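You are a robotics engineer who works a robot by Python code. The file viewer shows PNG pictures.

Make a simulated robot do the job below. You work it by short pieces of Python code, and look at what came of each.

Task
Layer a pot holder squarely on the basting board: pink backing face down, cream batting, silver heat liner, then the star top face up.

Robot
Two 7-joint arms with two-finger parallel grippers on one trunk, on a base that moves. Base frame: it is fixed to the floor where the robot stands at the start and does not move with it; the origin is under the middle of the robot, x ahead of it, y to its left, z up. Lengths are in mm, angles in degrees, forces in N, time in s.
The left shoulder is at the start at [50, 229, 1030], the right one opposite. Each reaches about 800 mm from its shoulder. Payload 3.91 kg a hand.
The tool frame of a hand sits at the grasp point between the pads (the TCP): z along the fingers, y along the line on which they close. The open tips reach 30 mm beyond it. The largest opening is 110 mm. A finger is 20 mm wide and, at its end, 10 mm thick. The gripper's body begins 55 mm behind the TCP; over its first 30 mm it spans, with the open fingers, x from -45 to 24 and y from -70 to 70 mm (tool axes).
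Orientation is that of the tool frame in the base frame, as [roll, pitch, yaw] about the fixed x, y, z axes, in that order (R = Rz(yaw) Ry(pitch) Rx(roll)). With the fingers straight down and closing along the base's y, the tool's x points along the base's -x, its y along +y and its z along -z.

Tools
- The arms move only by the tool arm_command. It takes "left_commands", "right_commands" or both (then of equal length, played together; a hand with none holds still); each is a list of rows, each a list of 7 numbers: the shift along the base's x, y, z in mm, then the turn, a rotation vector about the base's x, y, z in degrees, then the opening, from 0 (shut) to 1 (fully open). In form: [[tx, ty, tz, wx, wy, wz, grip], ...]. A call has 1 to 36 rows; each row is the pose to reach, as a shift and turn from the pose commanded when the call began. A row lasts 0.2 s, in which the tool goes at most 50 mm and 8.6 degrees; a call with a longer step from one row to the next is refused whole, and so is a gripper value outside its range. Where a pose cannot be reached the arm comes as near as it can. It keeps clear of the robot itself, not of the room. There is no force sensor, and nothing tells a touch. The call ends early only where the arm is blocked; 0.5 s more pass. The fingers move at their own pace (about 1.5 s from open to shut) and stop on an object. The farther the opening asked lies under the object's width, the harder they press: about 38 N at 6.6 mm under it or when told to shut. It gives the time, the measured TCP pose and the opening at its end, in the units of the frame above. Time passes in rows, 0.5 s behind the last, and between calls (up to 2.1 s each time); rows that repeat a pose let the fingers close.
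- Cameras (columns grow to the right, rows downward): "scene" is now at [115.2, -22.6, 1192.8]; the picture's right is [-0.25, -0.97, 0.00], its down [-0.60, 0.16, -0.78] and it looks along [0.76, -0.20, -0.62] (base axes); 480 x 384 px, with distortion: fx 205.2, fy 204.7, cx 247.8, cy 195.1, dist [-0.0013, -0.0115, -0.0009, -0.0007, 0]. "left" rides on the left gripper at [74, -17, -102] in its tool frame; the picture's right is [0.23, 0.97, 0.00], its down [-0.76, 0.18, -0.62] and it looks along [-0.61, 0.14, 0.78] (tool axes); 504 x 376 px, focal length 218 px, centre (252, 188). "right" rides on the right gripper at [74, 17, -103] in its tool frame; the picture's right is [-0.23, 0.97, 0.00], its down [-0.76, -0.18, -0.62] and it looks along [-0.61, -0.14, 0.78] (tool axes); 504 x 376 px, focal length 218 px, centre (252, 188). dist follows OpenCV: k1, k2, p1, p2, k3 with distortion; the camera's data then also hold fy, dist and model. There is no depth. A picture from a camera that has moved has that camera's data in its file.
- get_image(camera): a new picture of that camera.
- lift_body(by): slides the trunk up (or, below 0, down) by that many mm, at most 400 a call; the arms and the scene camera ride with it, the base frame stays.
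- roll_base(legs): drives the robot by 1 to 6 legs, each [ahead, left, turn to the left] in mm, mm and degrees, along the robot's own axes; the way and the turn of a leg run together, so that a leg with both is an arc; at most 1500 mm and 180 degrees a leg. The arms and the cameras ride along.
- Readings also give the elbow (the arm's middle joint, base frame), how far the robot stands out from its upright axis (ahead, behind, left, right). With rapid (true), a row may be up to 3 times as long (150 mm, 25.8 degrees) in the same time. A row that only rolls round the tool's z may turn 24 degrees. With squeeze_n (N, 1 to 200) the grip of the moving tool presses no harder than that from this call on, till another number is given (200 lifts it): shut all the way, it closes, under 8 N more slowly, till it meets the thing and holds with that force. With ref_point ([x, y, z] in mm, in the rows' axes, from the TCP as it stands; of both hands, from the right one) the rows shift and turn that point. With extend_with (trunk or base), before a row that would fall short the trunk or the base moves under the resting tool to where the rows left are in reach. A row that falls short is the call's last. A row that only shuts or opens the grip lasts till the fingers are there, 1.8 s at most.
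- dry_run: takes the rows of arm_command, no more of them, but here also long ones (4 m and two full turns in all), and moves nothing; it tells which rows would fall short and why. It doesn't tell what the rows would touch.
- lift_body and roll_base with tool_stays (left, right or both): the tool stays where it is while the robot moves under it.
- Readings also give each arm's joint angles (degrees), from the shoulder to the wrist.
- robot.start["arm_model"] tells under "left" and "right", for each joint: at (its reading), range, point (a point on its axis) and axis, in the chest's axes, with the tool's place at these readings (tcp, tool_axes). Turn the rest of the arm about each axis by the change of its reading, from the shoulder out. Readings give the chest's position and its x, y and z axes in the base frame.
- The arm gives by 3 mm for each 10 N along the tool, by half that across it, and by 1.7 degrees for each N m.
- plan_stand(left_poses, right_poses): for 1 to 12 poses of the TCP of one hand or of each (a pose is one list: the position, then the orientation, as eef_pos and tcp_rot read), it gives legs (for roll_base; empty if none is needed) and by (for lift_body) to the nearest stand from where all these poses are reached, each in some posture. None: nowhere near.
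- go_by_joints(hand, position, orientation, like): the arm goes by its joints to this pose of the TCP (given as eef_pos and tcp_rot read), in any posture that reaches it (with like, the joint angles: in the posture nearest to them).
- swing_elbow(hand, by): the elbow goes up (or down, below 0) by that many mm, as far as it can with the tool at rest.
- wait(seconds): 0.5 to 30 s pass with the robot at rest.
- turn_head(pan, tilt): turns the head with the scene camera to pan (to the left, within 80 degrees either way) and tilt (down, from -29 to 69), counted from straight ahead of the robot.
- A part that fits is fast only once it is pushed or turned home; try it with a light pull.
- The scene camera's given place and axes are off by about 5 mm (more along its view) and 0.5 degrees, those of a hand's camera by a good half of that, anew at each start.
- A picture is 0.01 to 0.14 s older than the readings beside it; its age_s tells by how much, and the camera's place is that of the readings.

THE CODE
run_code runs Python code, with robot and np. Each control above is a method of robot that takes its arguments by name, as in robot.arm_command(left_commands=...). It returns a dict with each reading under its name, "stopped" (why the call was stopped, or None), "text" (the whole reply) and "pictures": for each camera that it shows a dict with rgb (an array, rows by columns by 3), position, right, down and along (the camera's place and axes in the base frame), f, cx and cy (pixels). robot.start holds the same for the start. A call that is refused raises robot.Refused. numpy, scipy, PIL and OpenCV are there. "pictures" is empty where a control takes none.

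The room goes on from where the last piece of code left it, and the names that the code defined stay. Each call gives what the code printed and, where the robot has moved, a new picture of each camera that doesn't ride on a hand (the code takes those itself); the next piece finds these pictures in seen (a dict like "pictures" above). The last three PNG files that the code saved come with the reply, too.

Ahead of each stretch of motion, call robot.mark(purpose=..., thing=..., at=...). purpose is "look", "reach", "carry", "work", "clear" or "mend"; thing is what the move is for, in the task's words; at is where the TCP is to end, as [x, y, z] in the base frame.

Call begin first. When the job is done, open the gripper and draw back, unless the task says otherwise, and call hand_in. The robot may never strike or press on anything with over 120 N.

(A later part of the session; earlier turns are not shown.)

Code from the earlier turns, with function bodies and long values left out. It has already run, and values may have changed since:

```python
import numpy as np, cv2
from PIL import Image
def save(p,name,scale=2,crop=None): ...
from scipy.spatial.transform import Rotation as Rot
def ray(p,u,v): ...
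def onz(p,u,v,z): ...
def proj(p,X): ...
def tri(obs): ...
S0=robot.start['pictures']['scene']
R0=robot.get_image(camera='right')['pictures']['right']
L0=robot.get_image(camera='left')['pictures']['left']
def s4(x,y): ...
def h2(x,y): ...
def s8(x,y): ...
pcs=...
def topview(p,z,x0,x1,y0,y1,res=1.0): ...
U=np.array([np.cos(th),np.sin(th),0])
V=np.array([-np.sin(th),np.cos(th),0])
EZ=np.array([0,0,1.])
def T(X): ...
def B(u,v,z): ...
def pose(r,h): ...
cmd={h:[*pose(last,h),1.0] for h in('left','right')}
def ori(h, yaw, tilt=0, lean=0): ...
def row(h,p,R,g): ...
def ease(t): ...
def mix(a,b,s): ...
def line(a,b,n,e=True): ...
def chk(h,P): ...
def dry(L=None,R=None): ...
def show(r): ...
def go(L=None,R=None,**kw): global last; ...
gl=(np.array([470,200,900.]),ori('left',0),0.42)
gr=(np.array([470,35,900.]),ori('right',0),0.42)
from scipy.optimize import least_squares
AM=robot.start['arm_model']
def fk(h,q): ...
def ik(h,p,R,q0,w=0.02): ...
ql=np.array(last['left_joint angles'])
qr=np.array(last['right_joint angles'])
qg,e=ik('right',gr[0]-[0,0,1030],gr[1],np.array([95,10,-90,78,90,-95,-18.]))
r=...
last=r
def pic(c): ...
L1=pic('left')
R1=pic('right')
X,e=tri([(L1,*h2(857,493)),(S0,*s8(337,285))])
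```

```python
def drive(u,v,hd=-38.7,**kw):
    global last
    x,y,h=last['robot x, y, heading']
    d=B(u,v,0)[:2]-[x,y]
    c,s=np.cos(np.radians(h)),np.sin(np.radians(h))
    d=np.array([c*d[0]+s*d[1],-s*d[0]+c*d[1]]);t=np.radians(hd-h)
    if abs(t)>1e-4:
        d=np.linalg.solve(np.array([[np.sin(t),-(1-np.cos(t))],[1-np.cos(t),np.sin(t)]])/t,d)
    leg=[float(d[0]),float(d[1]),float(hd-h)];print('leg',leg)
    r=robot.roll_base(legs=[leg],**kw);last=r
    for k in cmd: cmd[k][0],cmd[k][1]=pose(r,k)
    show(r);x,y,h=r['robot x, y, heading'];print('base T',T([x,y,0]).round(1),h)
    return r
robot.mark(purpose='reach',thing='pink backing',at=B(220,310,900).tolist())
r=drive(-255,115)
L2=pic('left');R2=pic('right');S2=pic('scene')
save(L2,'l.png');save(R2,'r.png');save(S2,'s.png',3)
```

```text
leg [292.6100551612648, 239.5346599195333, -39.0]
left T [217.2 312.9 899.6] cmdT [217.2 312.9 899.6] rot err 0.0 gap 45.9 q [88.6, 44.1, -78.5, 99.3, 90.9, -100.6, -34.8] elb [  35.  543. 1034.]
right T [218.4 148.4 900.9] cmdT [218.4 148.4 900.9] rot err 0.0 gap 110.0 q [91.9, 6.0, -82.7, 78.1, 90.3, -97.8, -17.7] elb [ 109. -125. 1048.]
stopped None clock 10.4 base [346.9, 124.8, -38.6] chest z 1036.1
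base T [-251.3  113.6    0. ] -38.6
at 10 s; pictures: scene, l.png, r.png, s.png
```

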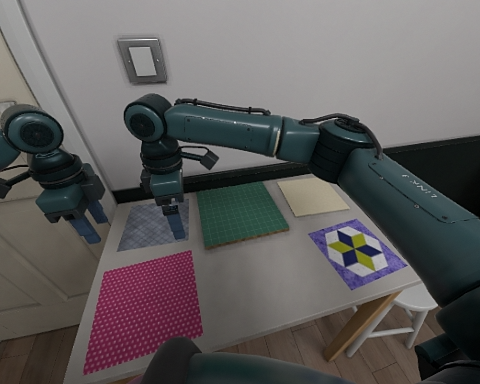

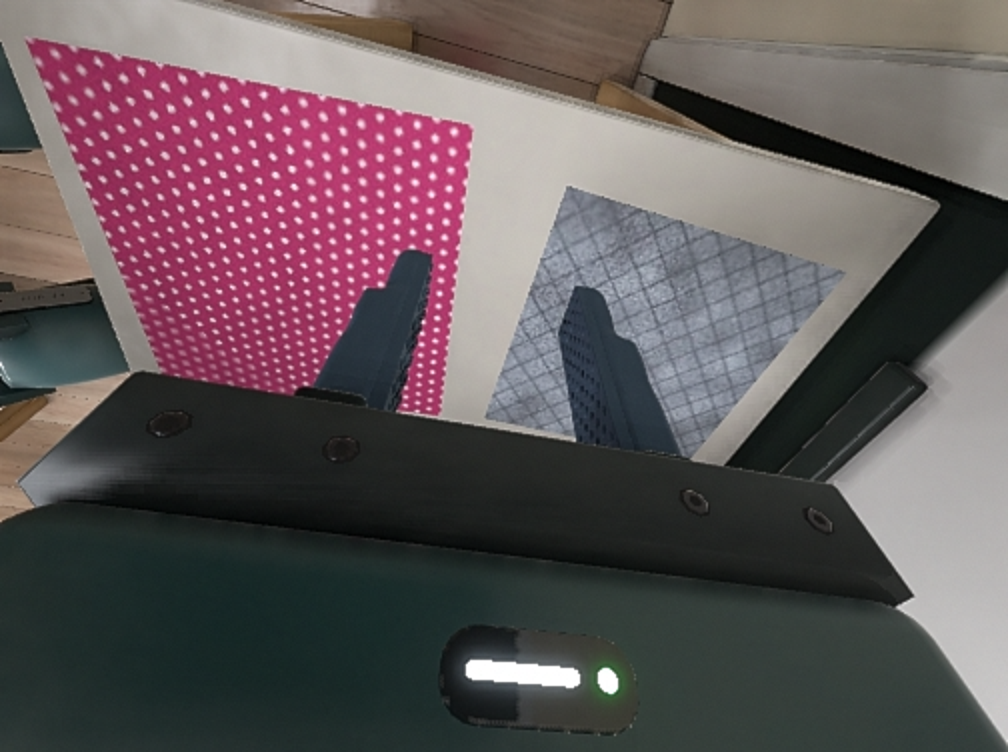

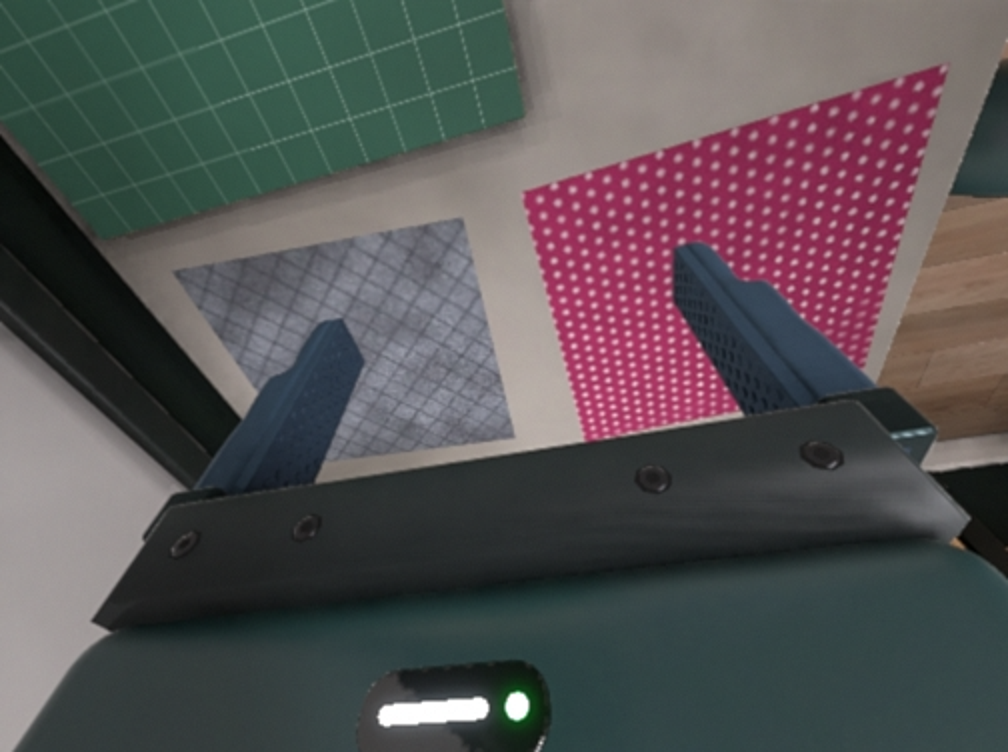

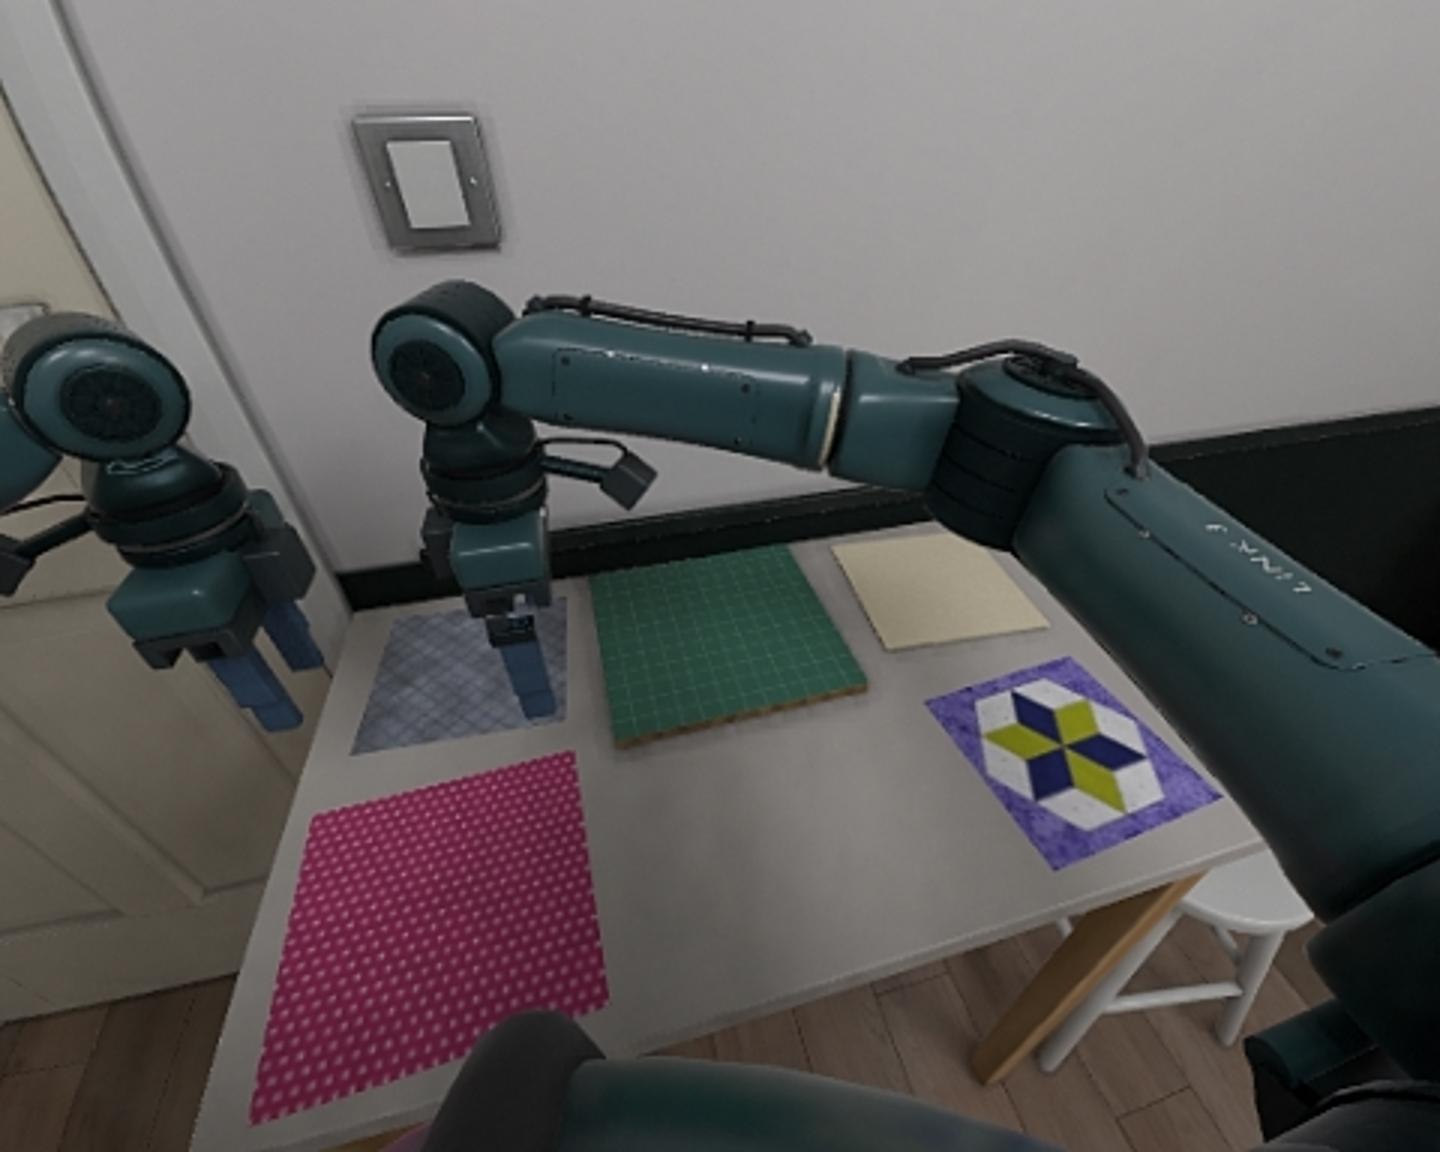

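```python
def s3(x,y): return ((x+.5)/3-.5,(y+.5)/3-.5)
# corner order: 0 near-left,1 near-right,2 far-right,3 far-left
views={'S0':('scene',S0),'S2':('scene',S2),'R0':('right',R0),'R1':('right',R1),'R2':('right',R2),'L1':('left',L1),'L2':('left',L2)}
obs=[]
for k in('pink','silver','board','cream','star'):
    for i,c in enumerate(pcs[k]): obs.append(('S0',k,i,c))
for k,cs in {'pink':[(249,1124),(609,1003),(575,750),(311,817)],'silver':[(351,755),(566,719),(567,597),(399,617)],'board':[(616,741),(867,683),(787,545),(589,574)],'cream':[(886,648),(1049,627),None,(831,546)],'star':[(1055,871),(1223,797),(1072,655),(923,701)]}.items():
    for i,c in enumerate(cs):
        if c: obs.append(('S2',k,i,s3(*c)))
for v,k,i,c in [('R0','star',0,(872,203)),('R0','star',1,(609,76)),('R0','star',2,(491,347)),('R0','star',3,(692,408)),('R0','cream',1,(461,387)),
 ('L1','pink',0,(777,359)),('L1','pink',3,(857,493)),('R1','pink',1,(296,129)),
 ('L2','pink',0,(25,38)),('L2','pink',3,(473,126)),('L2','silver',0,(567,185)),('L2','silver',3,(846,273)),('L2','silver',1,(485,419)),
 ('R2','pink',1,(948,64)),('R2','pink',2,(524,192)),('R2','silver',1,(463,218)),('R2','silver',2,(173,271)),('R2','silver',0,(515,437)),('R2','board',0,(524,117)),('R2','board',3,(103,240))]:
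    obs.append((v,k,i,h2(*c)))
names=['pink','silver','board','cream','star']
def corr(p,c):
    M=np.array([p['right'],p['down'],p['along']],float).T
    u,_,vt=np.linalg.svd(M);M=u@vt
    M2=M@Rot.from_rotvec(np.radians(c[3:6])).as_matrix()
    q=dict(p);q['position']=np.array(p['position'])+M@c[:3];q['right'],q['down'],q['along']=M2.T
    return q
def sq(u,v,a,s,z,s2=None):
    a=np.radians(a);e1=np.array([np.cos(a),np.sin(a)]);e2=np.array([-np.sin(a),np.cos(a)]);s2=s if s2 is None else s2
    return np.array([B(*(np.array([u,v])+i*e1*s/2+j*e2*s2/2),z) for i,j in((-1,1),(-1,-1),(1,-1),(1,1))])
def unpack(x):
    C={c:x[6*i:6*i+6] for i,c in enumerate(('scene','left','right'))}
    zt,zb,zc=x[18:21]
    P={k:x[21+4*i:25+4*i] for i,k in enumerate(names)}
    Zs={'pink':zt,'silver':zt,'star':zt,'board':zb,'cream':zc}
    return C,P,Zs
sig={'scene':[4,4,7,.5,.5,.5],'left':[2.5,2.5,3.5,.3,.3,.3],'right':[2.5,2.5,3.5,.3,.3,.3]}
def res(x):
    C,P,Zs=unpack(x);r=[]
    pv={v:corr(p,C[c]) for v,(c,p) in views.items()}
    for v,k,i,c in obs: r+=list((proj(pv[v],sq(*P[k],Zs[k])[i])[0]-c)/0.5)
    for c in C: r+=list(C[c]/sig[c])
    r.append((x[20]-x[18]-3)/2)
    return np.array(r)
x0=np.r_[np.zeros(18),748,762,751,113,240,3,208,355,245,-3,186,335,0,1,242,360,-255,-3,196,110,-255,5,178]
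s=least_squares(res,x0,loss='soft_l1');xb=s.x
C,P,Zs=unpack(xb);print({k:v.round(2).tolist() for k,v in C.items()});print({k:v.round(1).tolist() for k,v in P.items()},Zs)
cov=np.linalg.inv(s.jac.T@s.jac);print(np.sqrt(np.diag(cov)).round(1))
rr=res(xb)[:2*len(obs)].reshape(-1,2)*.5;print(np.sqrt((rr**2).mean()))
for o,e in zip(obs,rr):
    if np.abs(e).max()>0.9: print(o[:3],e.round(1))
```

```text
{'scene': [4.04, 2.97, -2.13, -0.48, 0.24, 0.09], 'left': [0.69, 2.81, 1.55, -0.06, 0.09, -0.04], 'right': [-0.21, 1.35, 2.23, -0.19, 0.41, -0.17]}
{'pink': [100.0, 238.1, 3.5, 198.7], 'silver': [332.1, 235.2, -2.6, 177.1], 'board': [317.9, -4.4, 1.4, 234.3], 'cream': [331.0, -259.8, -3.7, 182.3], 'star': [100.5, -262.0, 5.4, 169.9]} {'pink': np.float64(759.8656761619329), 'silver': np.float64(759.8656761619329), 'star': np.float64(759.8656761619329), 'board': np.float64(769.7572400825272), 'cream': np.float64(763.3617553708378)}
[2.  2.5 1.7 0.1 0.2 0.1 1.5 2.2 2.2 0.2 0.2 0.1 1.1 1.8 2.2 0.2 0.2 0.1
 2.7 2.9 2.9 1.  1.  0.2 0.6 1.1 1.2 0.2 0.6 1.3 1.1 0.2 1.1 1.7 1.3 0.4
 1.1 0.9 0.9 0.2 0.6]
0.39955088418707985
('S0', 'cream', 2) [-0.3  1.4]
('S2', 'pink', 3) [ 0.9 -0.4]
('S2', 'silver', 3) [-1.2  0.5]
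('S2', 'board', 3) [-0.2  1. ]
('R1', 'pink', 1) [0.  1.9]
at 10 s; pictures: none, as the robot has not moved
```

```python
def axes(a): 
    a=np.radians(a); return U*np.cos(a)+V*np.sin(a), -U*np.sin(a)+V*np.cos(a)
YAW=-38.7
def pair(c,a,half,g,tilt=0):
    e1,e2=axes(a)
    return (c+e2*half,ori('left',YAW+a,tilt),g),(c-e2*half,ori('right',YAW+a,tilt),g)
u,v,a,sz=P['pink'];e1,e2=axes(a)
c=B(u,v,807)+e1*(sz/2-26)
gl,gr=pair(c,a,76,54/110)
L=line(cmd['left'],gl,8);R=line(cmd['right'],gr,8)
dry(L,R)
robot.mark(purpose='reach',thing='pink backing',at=gl[0].tolist())
r=go(L,R)
L3=pic('left');R3=pic('right');S3=pic('scene')
save(L3,'l.png');save(R3,'r.png');save(S3,'s.png',3)
```

```text
every row is in reach
left T [169.3 321.1 805.6] cmdT [168.6 318.4 807. ] rot err 0.2 gap 53.0 q [77.5, 50.9, -82.3, 111.7, 82.1, -90.9, -26.5] elb [  4. 573. 995.]
right T [177.7 168.5 806. ] cmdT [177.8 166.7 807. ] rot err 0.34 gap 54.0 q [82.4, 5.3, -88.2, 85.2, 82.7, -90.5, -13.6] elb [ 104. -123.  997.]
stopped None clock 12.8 base [347.3, 124.8, -38.7] chest z 1035.6
at 13 s; pictures: scene, l.png, r.png, s.png
```

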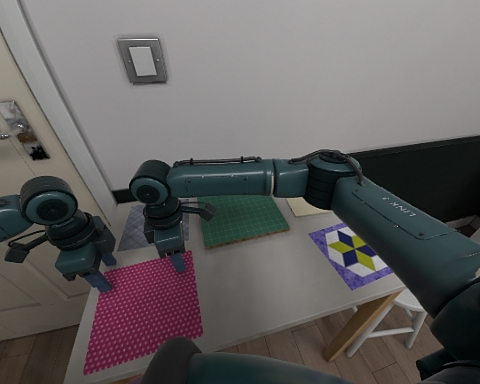

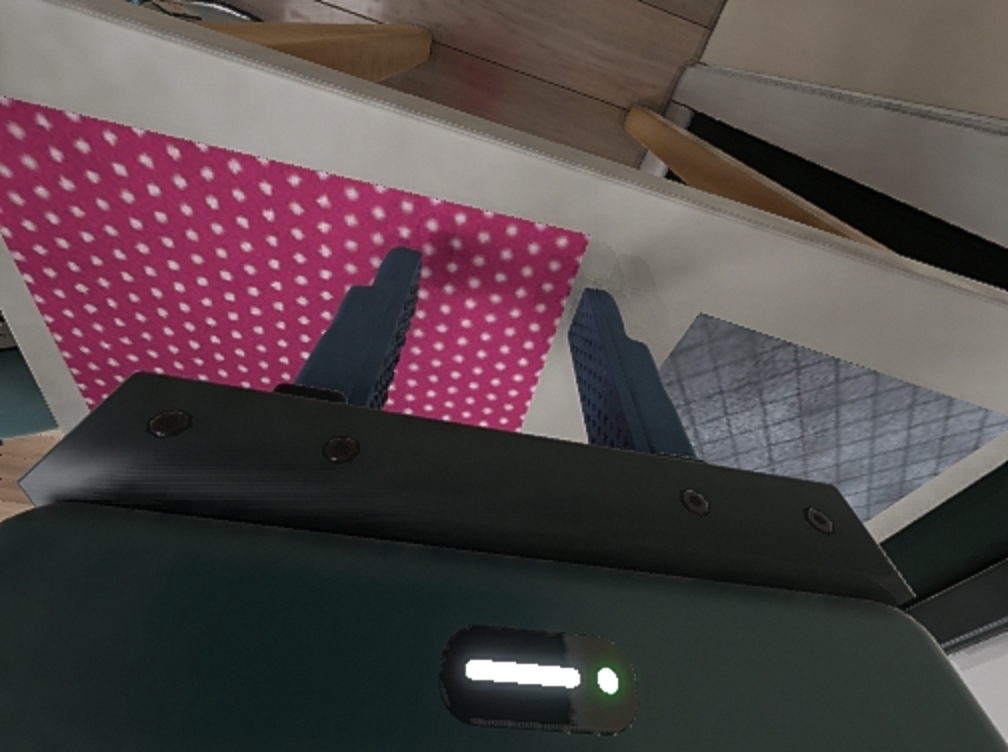

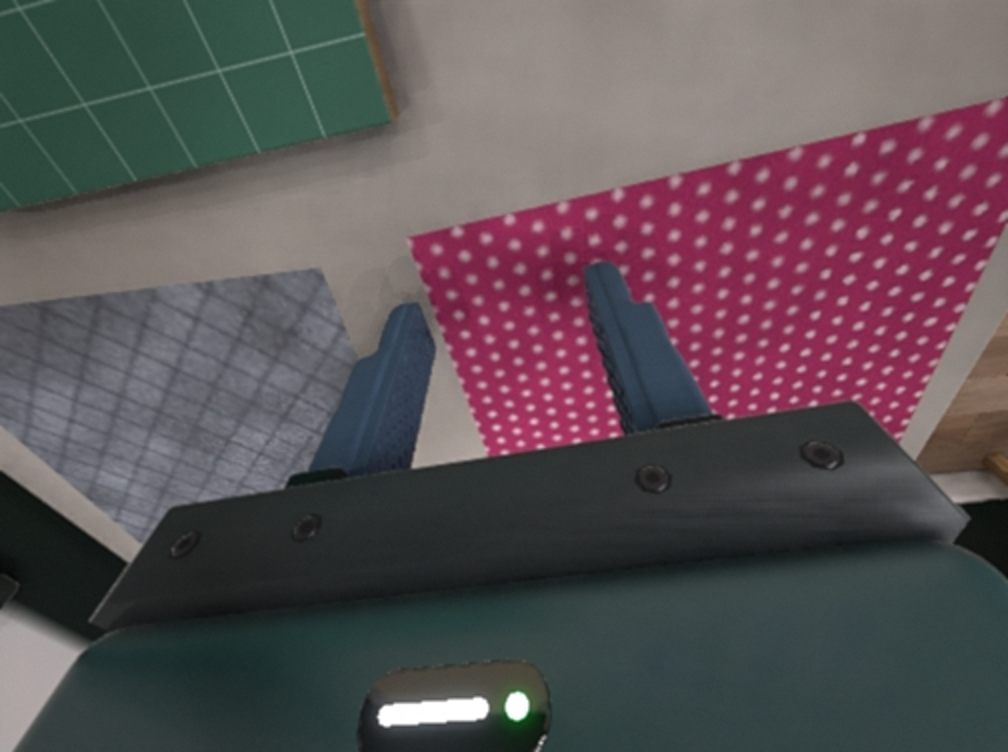

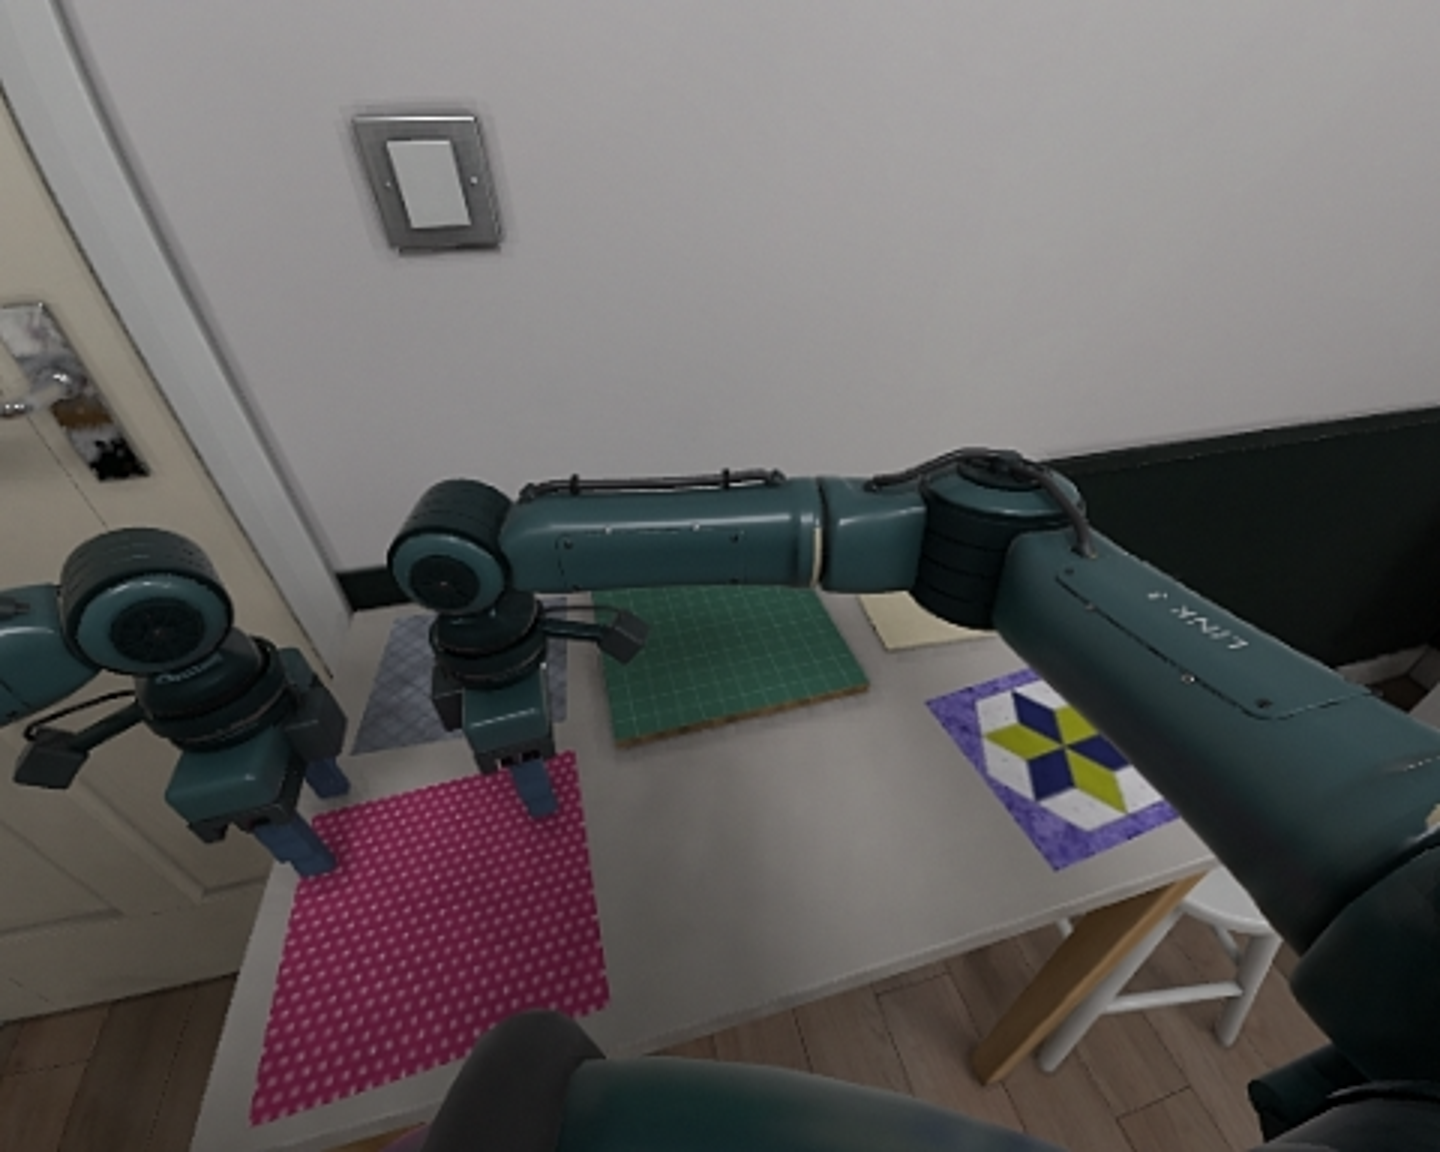

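```python
views['L3']=('left',L3);views['R3']=('right',R3)
for v,k,i,c in [('L3','pink',3,(589,235)),('L3','silver',0,(700,313)),('R3','pink',2,(409,238)),('R3','silver',1,(320,268)),('R3','board',0,(389,123))]:
    obs.append((v,k,i,h2(*c)))
s=least_squares(res,xb,loss='soft_l1');xb=s.x
C,P,Zs=unpack(xb);print({k:v.round(2).tolist() for k,v in C.items()});print({k:v.round(1).tolist() for k,v in P.items()},Zs)
cov=np.linalg.inv(s.jac.T@s.jac);print(np.sqrt(np.diag(cov)).round(1))
def overlay(p,cam,name,polys,scale=4,crop=None):
    q=corr(p,C[cam]);a=np.asarray(p['rgb']).astype(np.uint8)
    if crop is None: crop=(0,0,a.shape[1],a.shape[0])
    a=cv2.resize(a[crop[1]:crop[3],crop[0]:crop[2]],None,fx=scale,fy=scale,interpolation=cv2.INTER_CUBIC)
    for poly,col in polys:
        poly=np.array(poly);pp=np.concatenate([np.linspace(x,y,12) for x,y in zip(poly,np.roll(poly,-1,0))])
        uv=(proj(q,pp)-crop[:2]+.5)*scale-.5
        cv2.polylines(a,[np.round(uv*16).astype(np.int32)],True,col,1,cv2.LINE_AA,4)
    Image.fromarray(a).save(name)
def tips(r,h,z=None):
    p,R=pose(r,h);g=r[h+'_finger_gap']/2;out=[]
    for s in(1,-1):
        X=p+R.apply([[10,s*g,30],[-10,s*g,30],[-10,s*(g+10),30],[10,s*(g+10),30]])
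        if z: X[:,2]=z
        out.append(X)
    return out
for h,p in(('left',L3),('right',R3)):
    overlay(p,h,h[0]+'.png',[(t,(255,255,0)) for t in tips(last,h)]+[(t,(0,255,0)) for t in tips(last,h,Zs['pink'])]+[(sq(*P['pink'],Zs['pink']),(0,255,255))],6,(170,90,350,220))
```

```text
{'scene': [3.66, 2.45, -2.35, -0.48, 0.28, 0.08], 'left': [-0.97, 4.41, 1.64, 0.22, 0.32, 0.09], 'right': [-0.81, 0.54, 1.52, -0.42, 0.45, -0.09]}
{'pink': [100.1, 238.2, 3.5, 198.5], 'silver': [332.4, 235.0, -2.7, 177.1], 'board': [317.9, -4.4, 1.4, 234.0], 'cream': [331.4, -260.0, -3.7, 182.4], 'star': [100.7, -262.1, 5.4, 170.2]} {'pink': np.float64(760.3514605740685), 'silver': np.float64(760.3514605740685), 'star': np.float64(760.3514605740685), 'board': np.float64(770.2297505182137), 'cream': np.float64(763.8143679177109)}
[2.  2.4 1.7 0.1 0.2 0.1 1.3 2.1 2.  0.2 0.1 0.1 0.9 1.6 2.1 0.1 0.1 0.1
 2.6 2.8 2.8 0.9 1.  0.1 0.5 1.1 1.2 0.2 0.5 1.2 1.  0.2 1.  1.7 1.2 0.4
 1.1 0.9 0.8 0.2 0.5]
at 13 s; pictures: l.png, r.png
```

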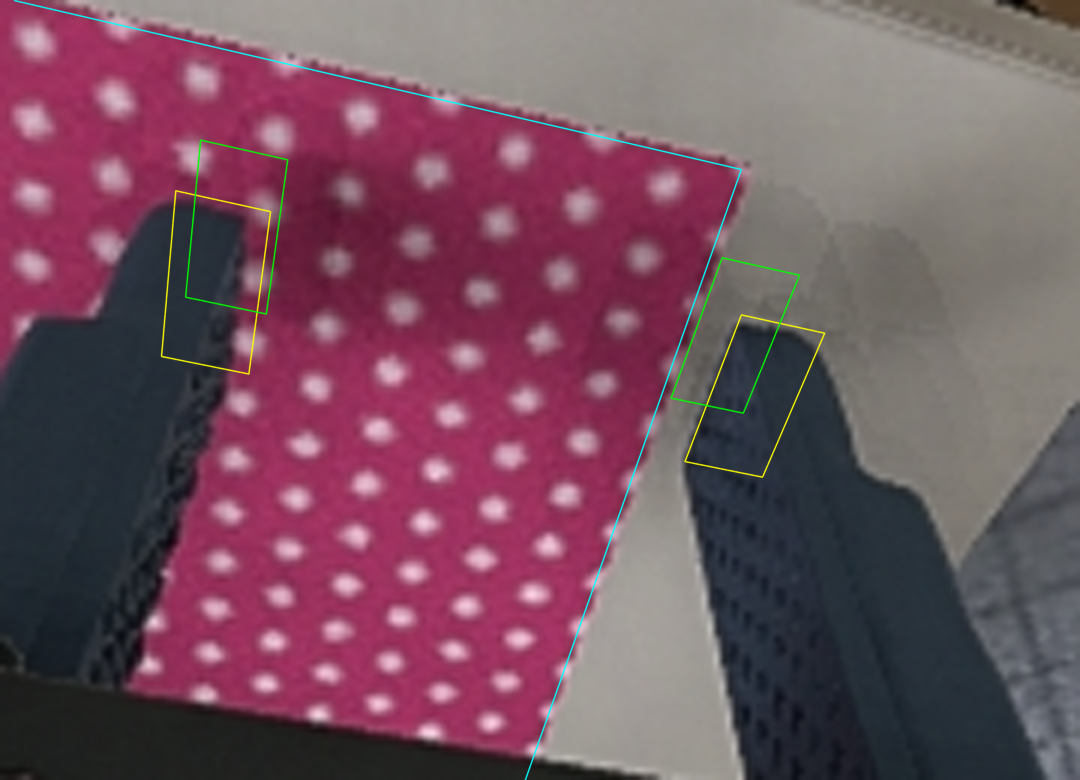

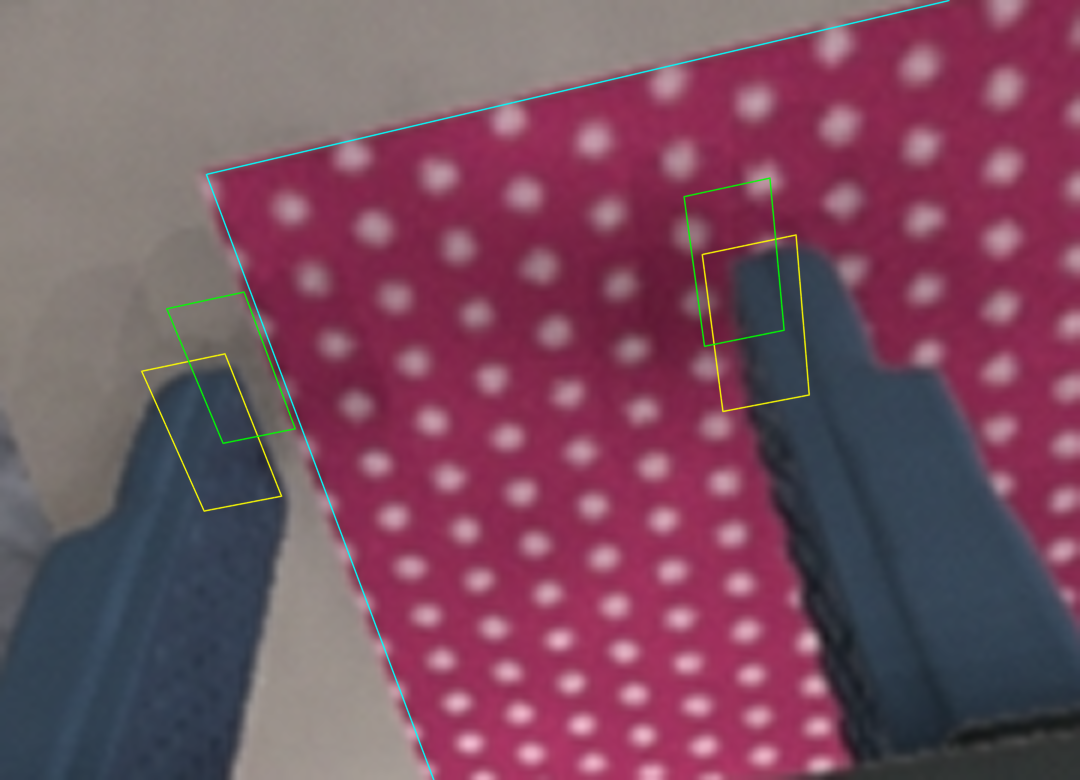

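```python
def sh(h,d,g=None): return (cmd[h][0]+np.array(d,float),cmd[h][1],cmd[h][2] if g is None else g)
gl=sh('left',-19*EZ);gr=sh('right',-19*EZ)
robot.mark(purpose='reach',thing='pink backing',at=gl[0].tolist())
r=go(line(cmd['left'],gl,4),line(cmd['right'],gr,4))
def look(sc=4,crop=(130,60,390,230)):
    global PL,PR,PS
    PL=pic('left');PR=pic('right');PS=pic('scene')
    a=np.concatenate([np.asarray(p['rgb'])[crop[1]:crop[3],crop[0]:crop[2]] for p in (PL,PR)],0)
    save(a,'h.png',sc)
look()
```

```text
left T [168.8 319.6 790.8] cmdT [168.6 318.4 788. ] rot err 0.2 gap 53.0 q [75.8, 50.7, -83.1, 111.3, 80.3, -89.3, -26.7] elb [  5. 572. 986.]
right T [176.9 166.4 790.6] cmdT [177.8 166.7 788. ] rot err 0.16 gap 54.0 q [81.8, 5.4, -90.3, 84.9, 82.1, -88.3, -13.6] elb [ 104. -126.  990.]
stopped None clock 13.9 base [347.2, 124.8, -38.7] chest z 1037.1
at 14 s; pictures: scene, h.png
```

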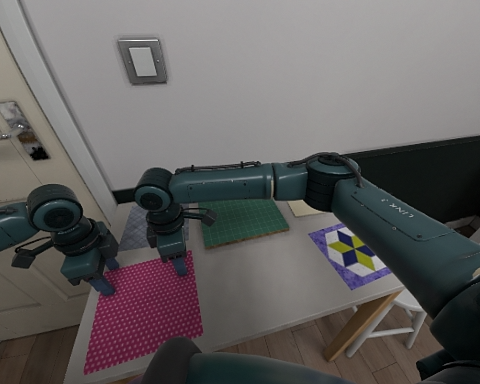

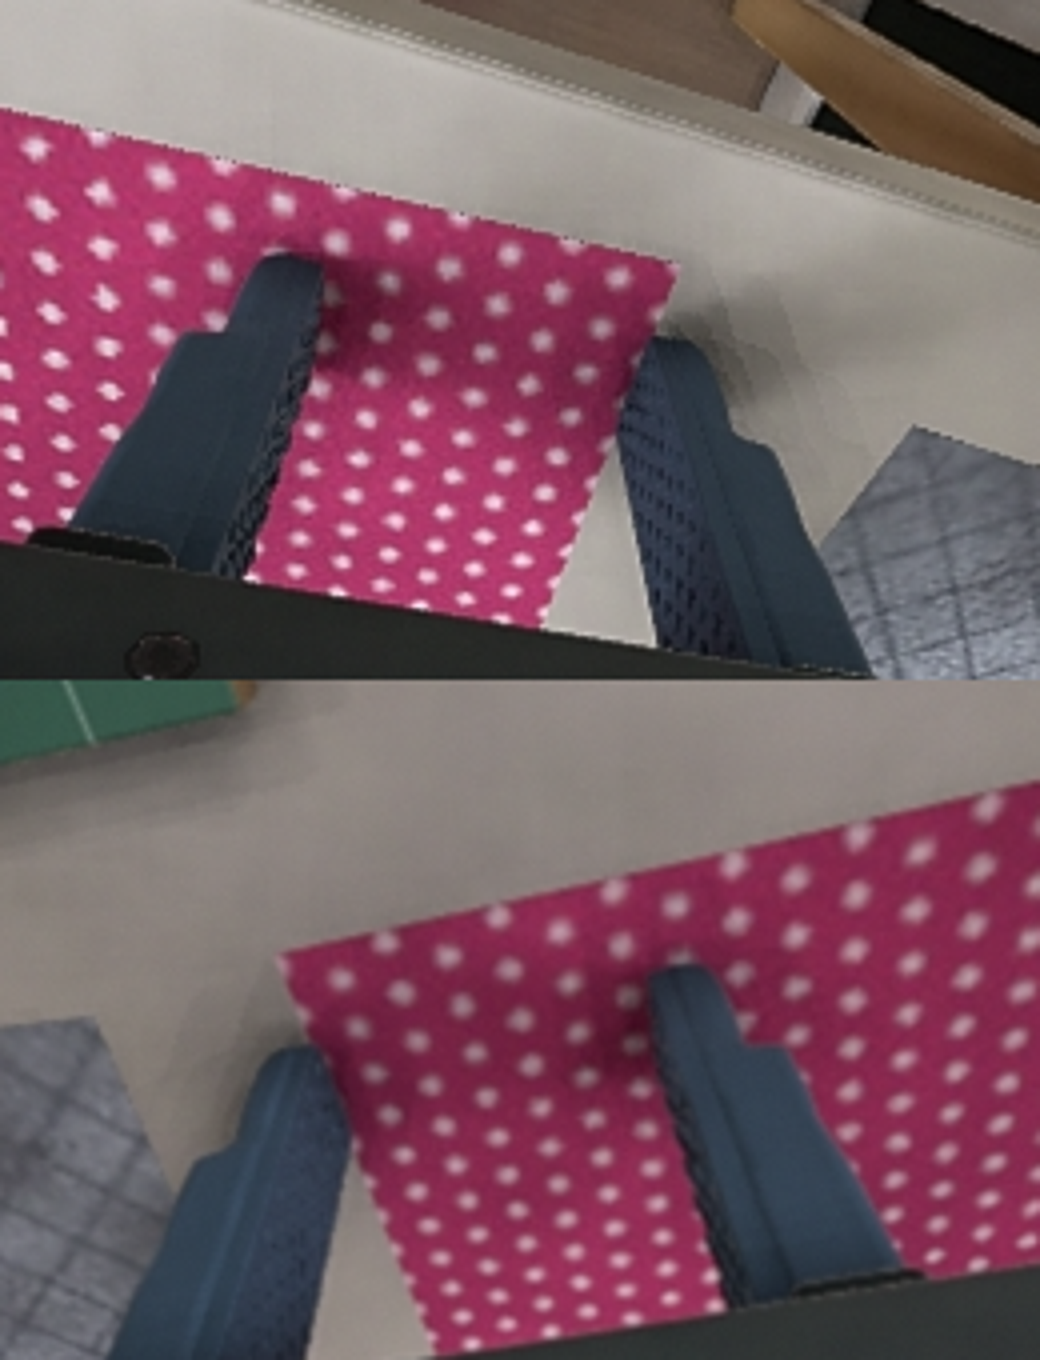

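```python
gl=sh('left',0*EZ,0.22);gr=sh('right',0*EZ,0.22)
robot.mark(purpose='work',thing='pink backing',at=gl[0].tolist())
r=go(line(cmd['left'],gl,3,False),line(cmd['right'],gr,3,False))
look()
save(PS,'s.png',6,(60,220,240,384))
```

```text
left T [168.8 319.4 790.8] cmdT [168.6 318.4 788. ] rot err 0.33 gap 23.4 q [75.8, 50.7, -83.0, 111.4, 80.4, -89.3, -26.7] elb [  5. 572. 986.]
right T [178.1 167.3 791.1] cmdT [177.8 166.7 788. ] rot err 0.23 gap 23.8 q [81.8, 5.4, -90.1, 85.0, 82.0, -88.2, -13.7] elb [ 104. -126.  990.]
stopped None clock 15.8 base [347.3, 124.8, -38.7] chest z 1036.7
at 16 s; pictures: scene, h.png, s.png
```

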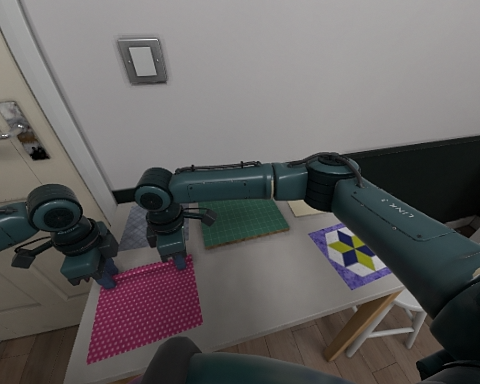

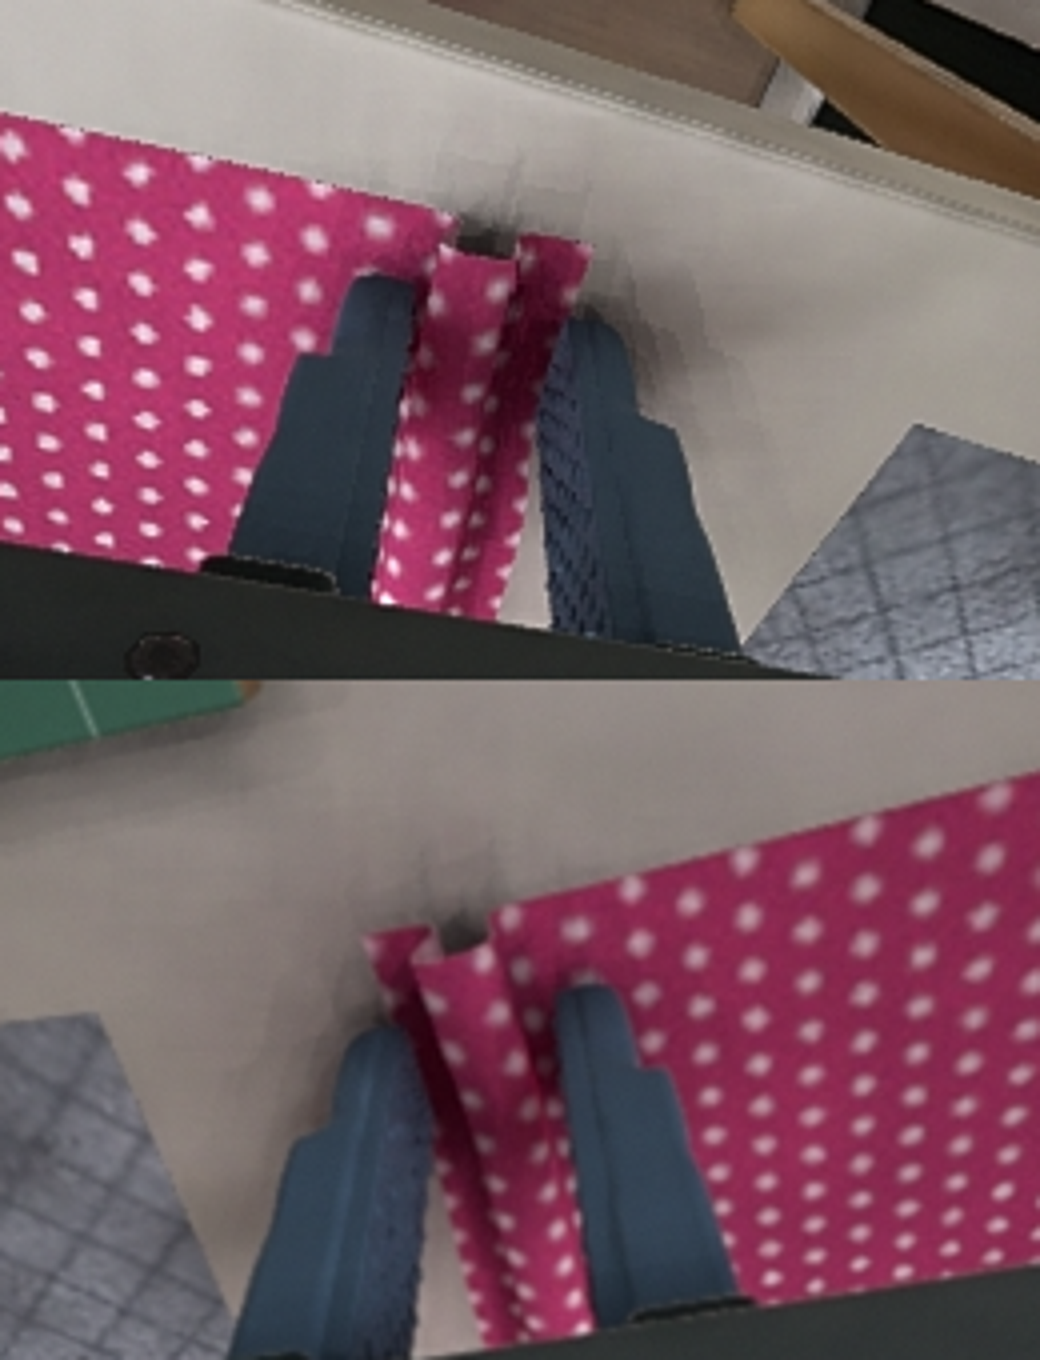

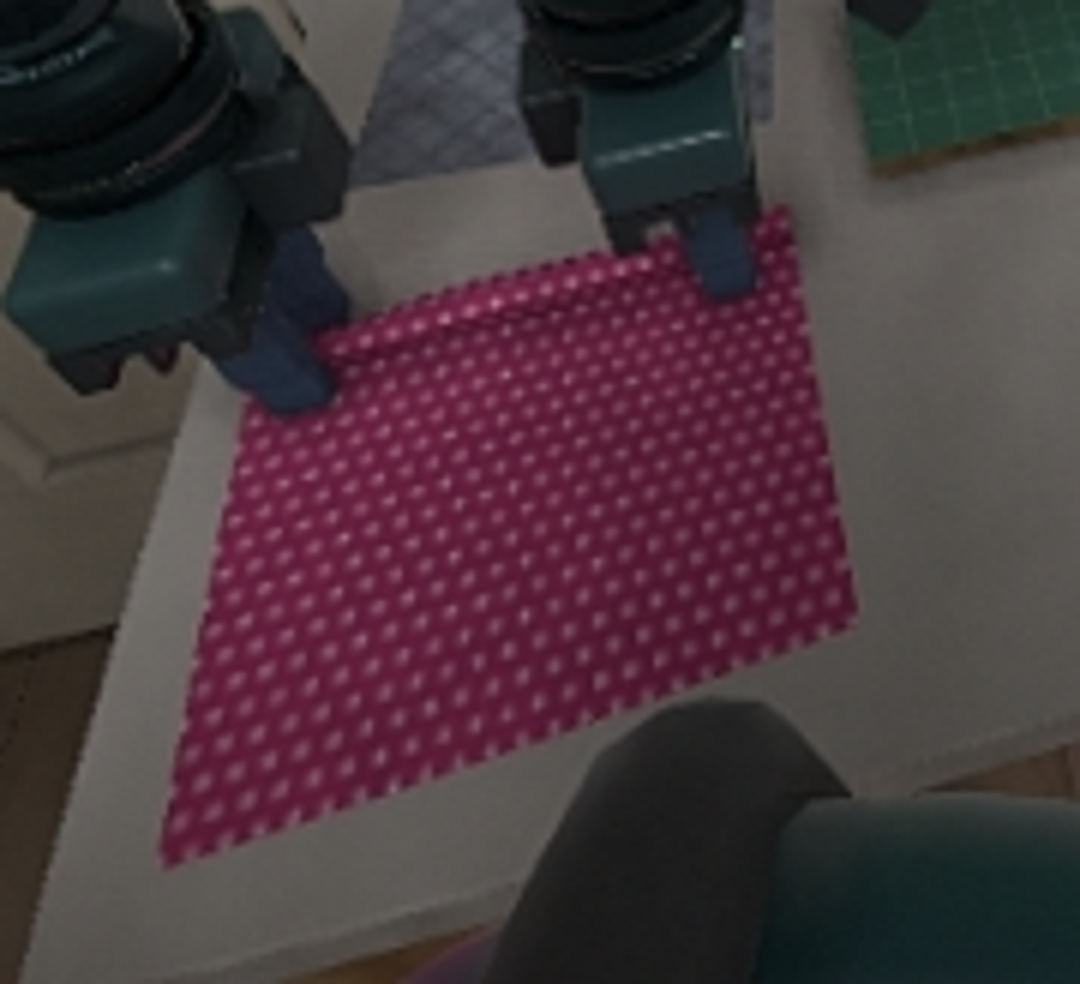

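```python
gl=sh('left',1*EZ,0.0);gr=sh('right',1*EZ,0.0)
r=go(line(cmd['left'],gl,3,False),line(cmd['right'],gr,3,False))
look(7,(185,95,330,190))
save(PS,'s.png',6,(60,220,240,384))
```

```text
left T [170.3 317.2 791.5] cmdT [168.6 318.4 789. ] rot err 0.6 gap 4.3 q [75.9, 50.5, -83.0, 111.6, 79.9, -89.5, -25.9] elb [  5. 572. 986.]
right T [175.8 167.6 790.7] cmdT [177.8 166.7 789. ] rot err 0.2 gap 7.4 q [81.8, 5.4, -90.1, 85.1, 82.1, -88.2, -13.6] elb [ 104. -126.  990.]
stopped None clock 17.1 base [347.3, 124.8, -38.7] chest z 1036.7
at 17 s; pictures: scene, h.png, s.png
```

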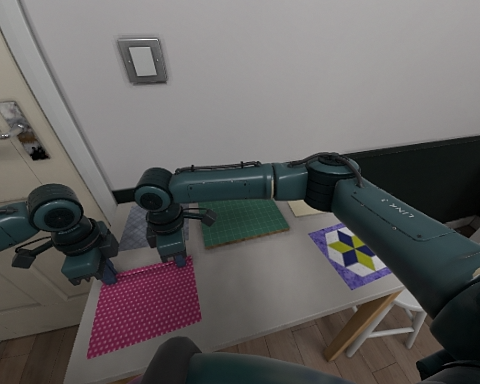

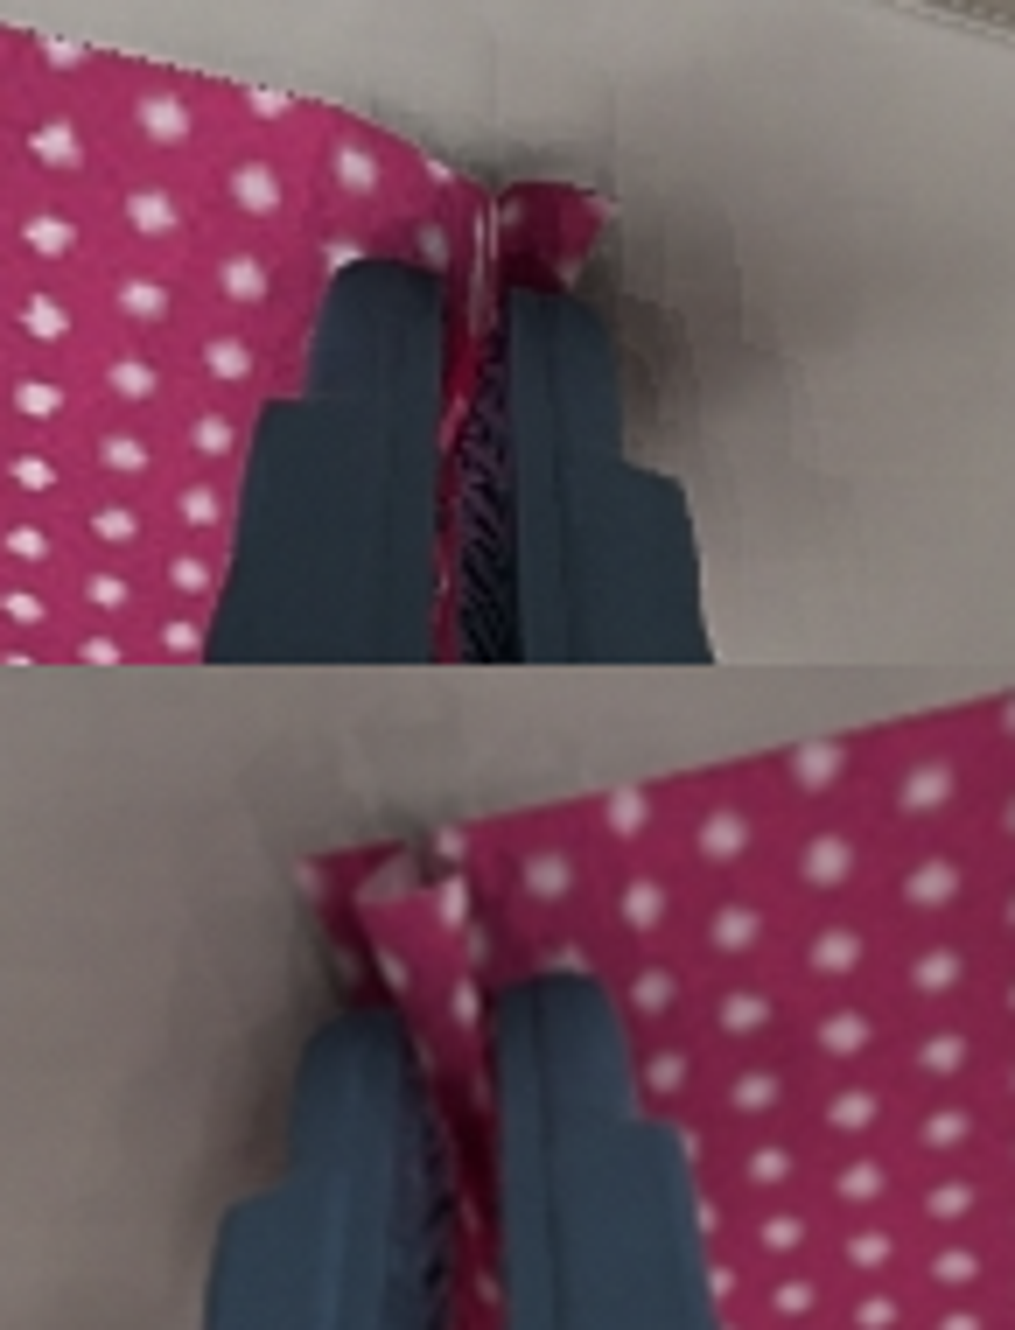

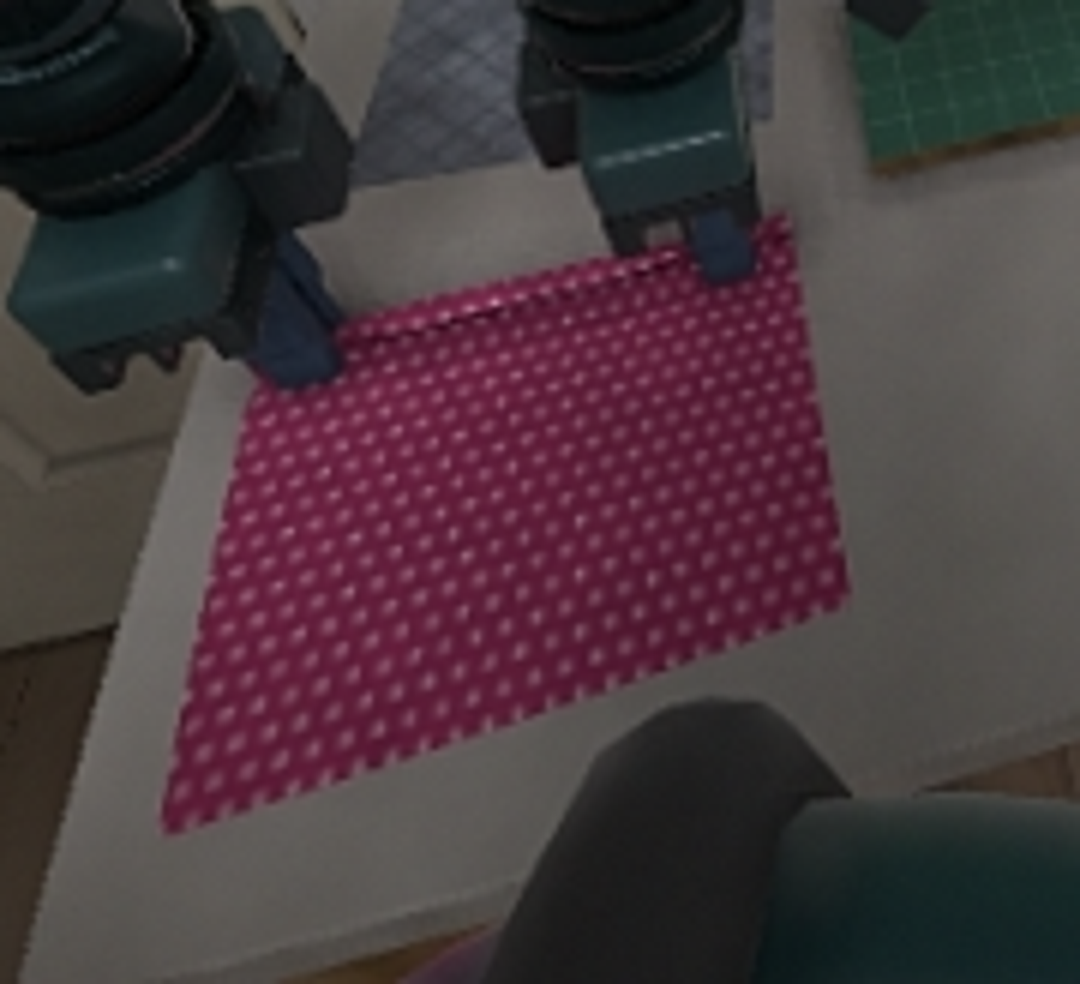

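```python
qs=corr(PS,C['scene'])
def s6(x,y,o=(60,220),k=6): return (o[0]+(x+.5)/k-.5,o[1]+(y+.5)/k-.5)
print('free edge',T(onz(qs,*s6(162,836),760.5)).round(1),T(onz(qs,*s6(851,598),760.5)).round(1))
def tip(c,tilt,a=0):
    e1,_=axes(a);t=np.radians(tilt); return c-30*(e1*np.sin(t)-EZ*np.cos(t))
def hands(u,v,z,a,tilt,half,g): return pair(tip(B(u,v,z),tilt,a),a,half,g,tilt)
from scipy.interpolate import CubicSpline,PchipInterpolator
def path(keys,n,e=True):
    # keys: rows of (u,v,z,a,tilt,half,g) for the middle between the two pairs of tips
    K=np.array(keys,float)
    d=np.r_[0,np.cumsum(np.sqrt((np.diff(K[:,:3],axis=0)**2).sum(1)+(2*np.diff(K[:,4]))**2+(50*np.diff(K[:,6]))**2)+1e-6)]
    f=PchipInterpolator(d/d[-1],K)
    Q=[hands(*f(ease(i/n) if e else i/n)) for i in range(1,n+1)]
    return [q[0] for q in Q],[q[1] for q in Q]
m=T((cmd['left'][0]+cmd['right'][0])/2);print(m)
cur=[m[0],m[1],m[2]-30,3.5,0,76,0]
k1=[150,235,850,3.0,8,76,0];k2=[160,200,945,1.4,20,76,0]
L,R=path([cur,k1,k2],12);print(chk('left',L),chk('right',R));dry(L,R)
robot.mark(purpose='carry',thing='pink backing',at=L[-1][0].tolist())
r=go(L,R);cur=k2
look(2,(0,0,504,280));save(PS,'s.png',3)
```

```text
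free edge [ 17.7 331.6 760.5] [ 33.3 133.5 760.5]
[173.24006638 242.54046332 789.        ]
(np.float64(23.317443273877334), np.float64(2.6290937593525947)) (np.float64(23.376049556284414), np.float64(2.629093759352595))
every row is in reach
left T [149.  275.2 973. ] cmdT [147.9 275.7 973.2] rot err 0.3 gap 2.0 q [95.4, 47.0, -71.9, 125.5, 85.9, -102.0, -12.1] elb [  24.  559. 1067.]
right T [151.8 121.8 972.6] cmdT [151.6 123.8 973.2] rot err 0.37 gap 7.3 q [100.3, 14.4, -79.0, 108.2, 83.8, -100.7, 1.2] elb [ 100. -173. 1100.]
stopped None clock 20.0 base [347.3, 124.8, -38.7] chest z 1038.3
at 20 s; pictures: scene, h.png, s.png
```

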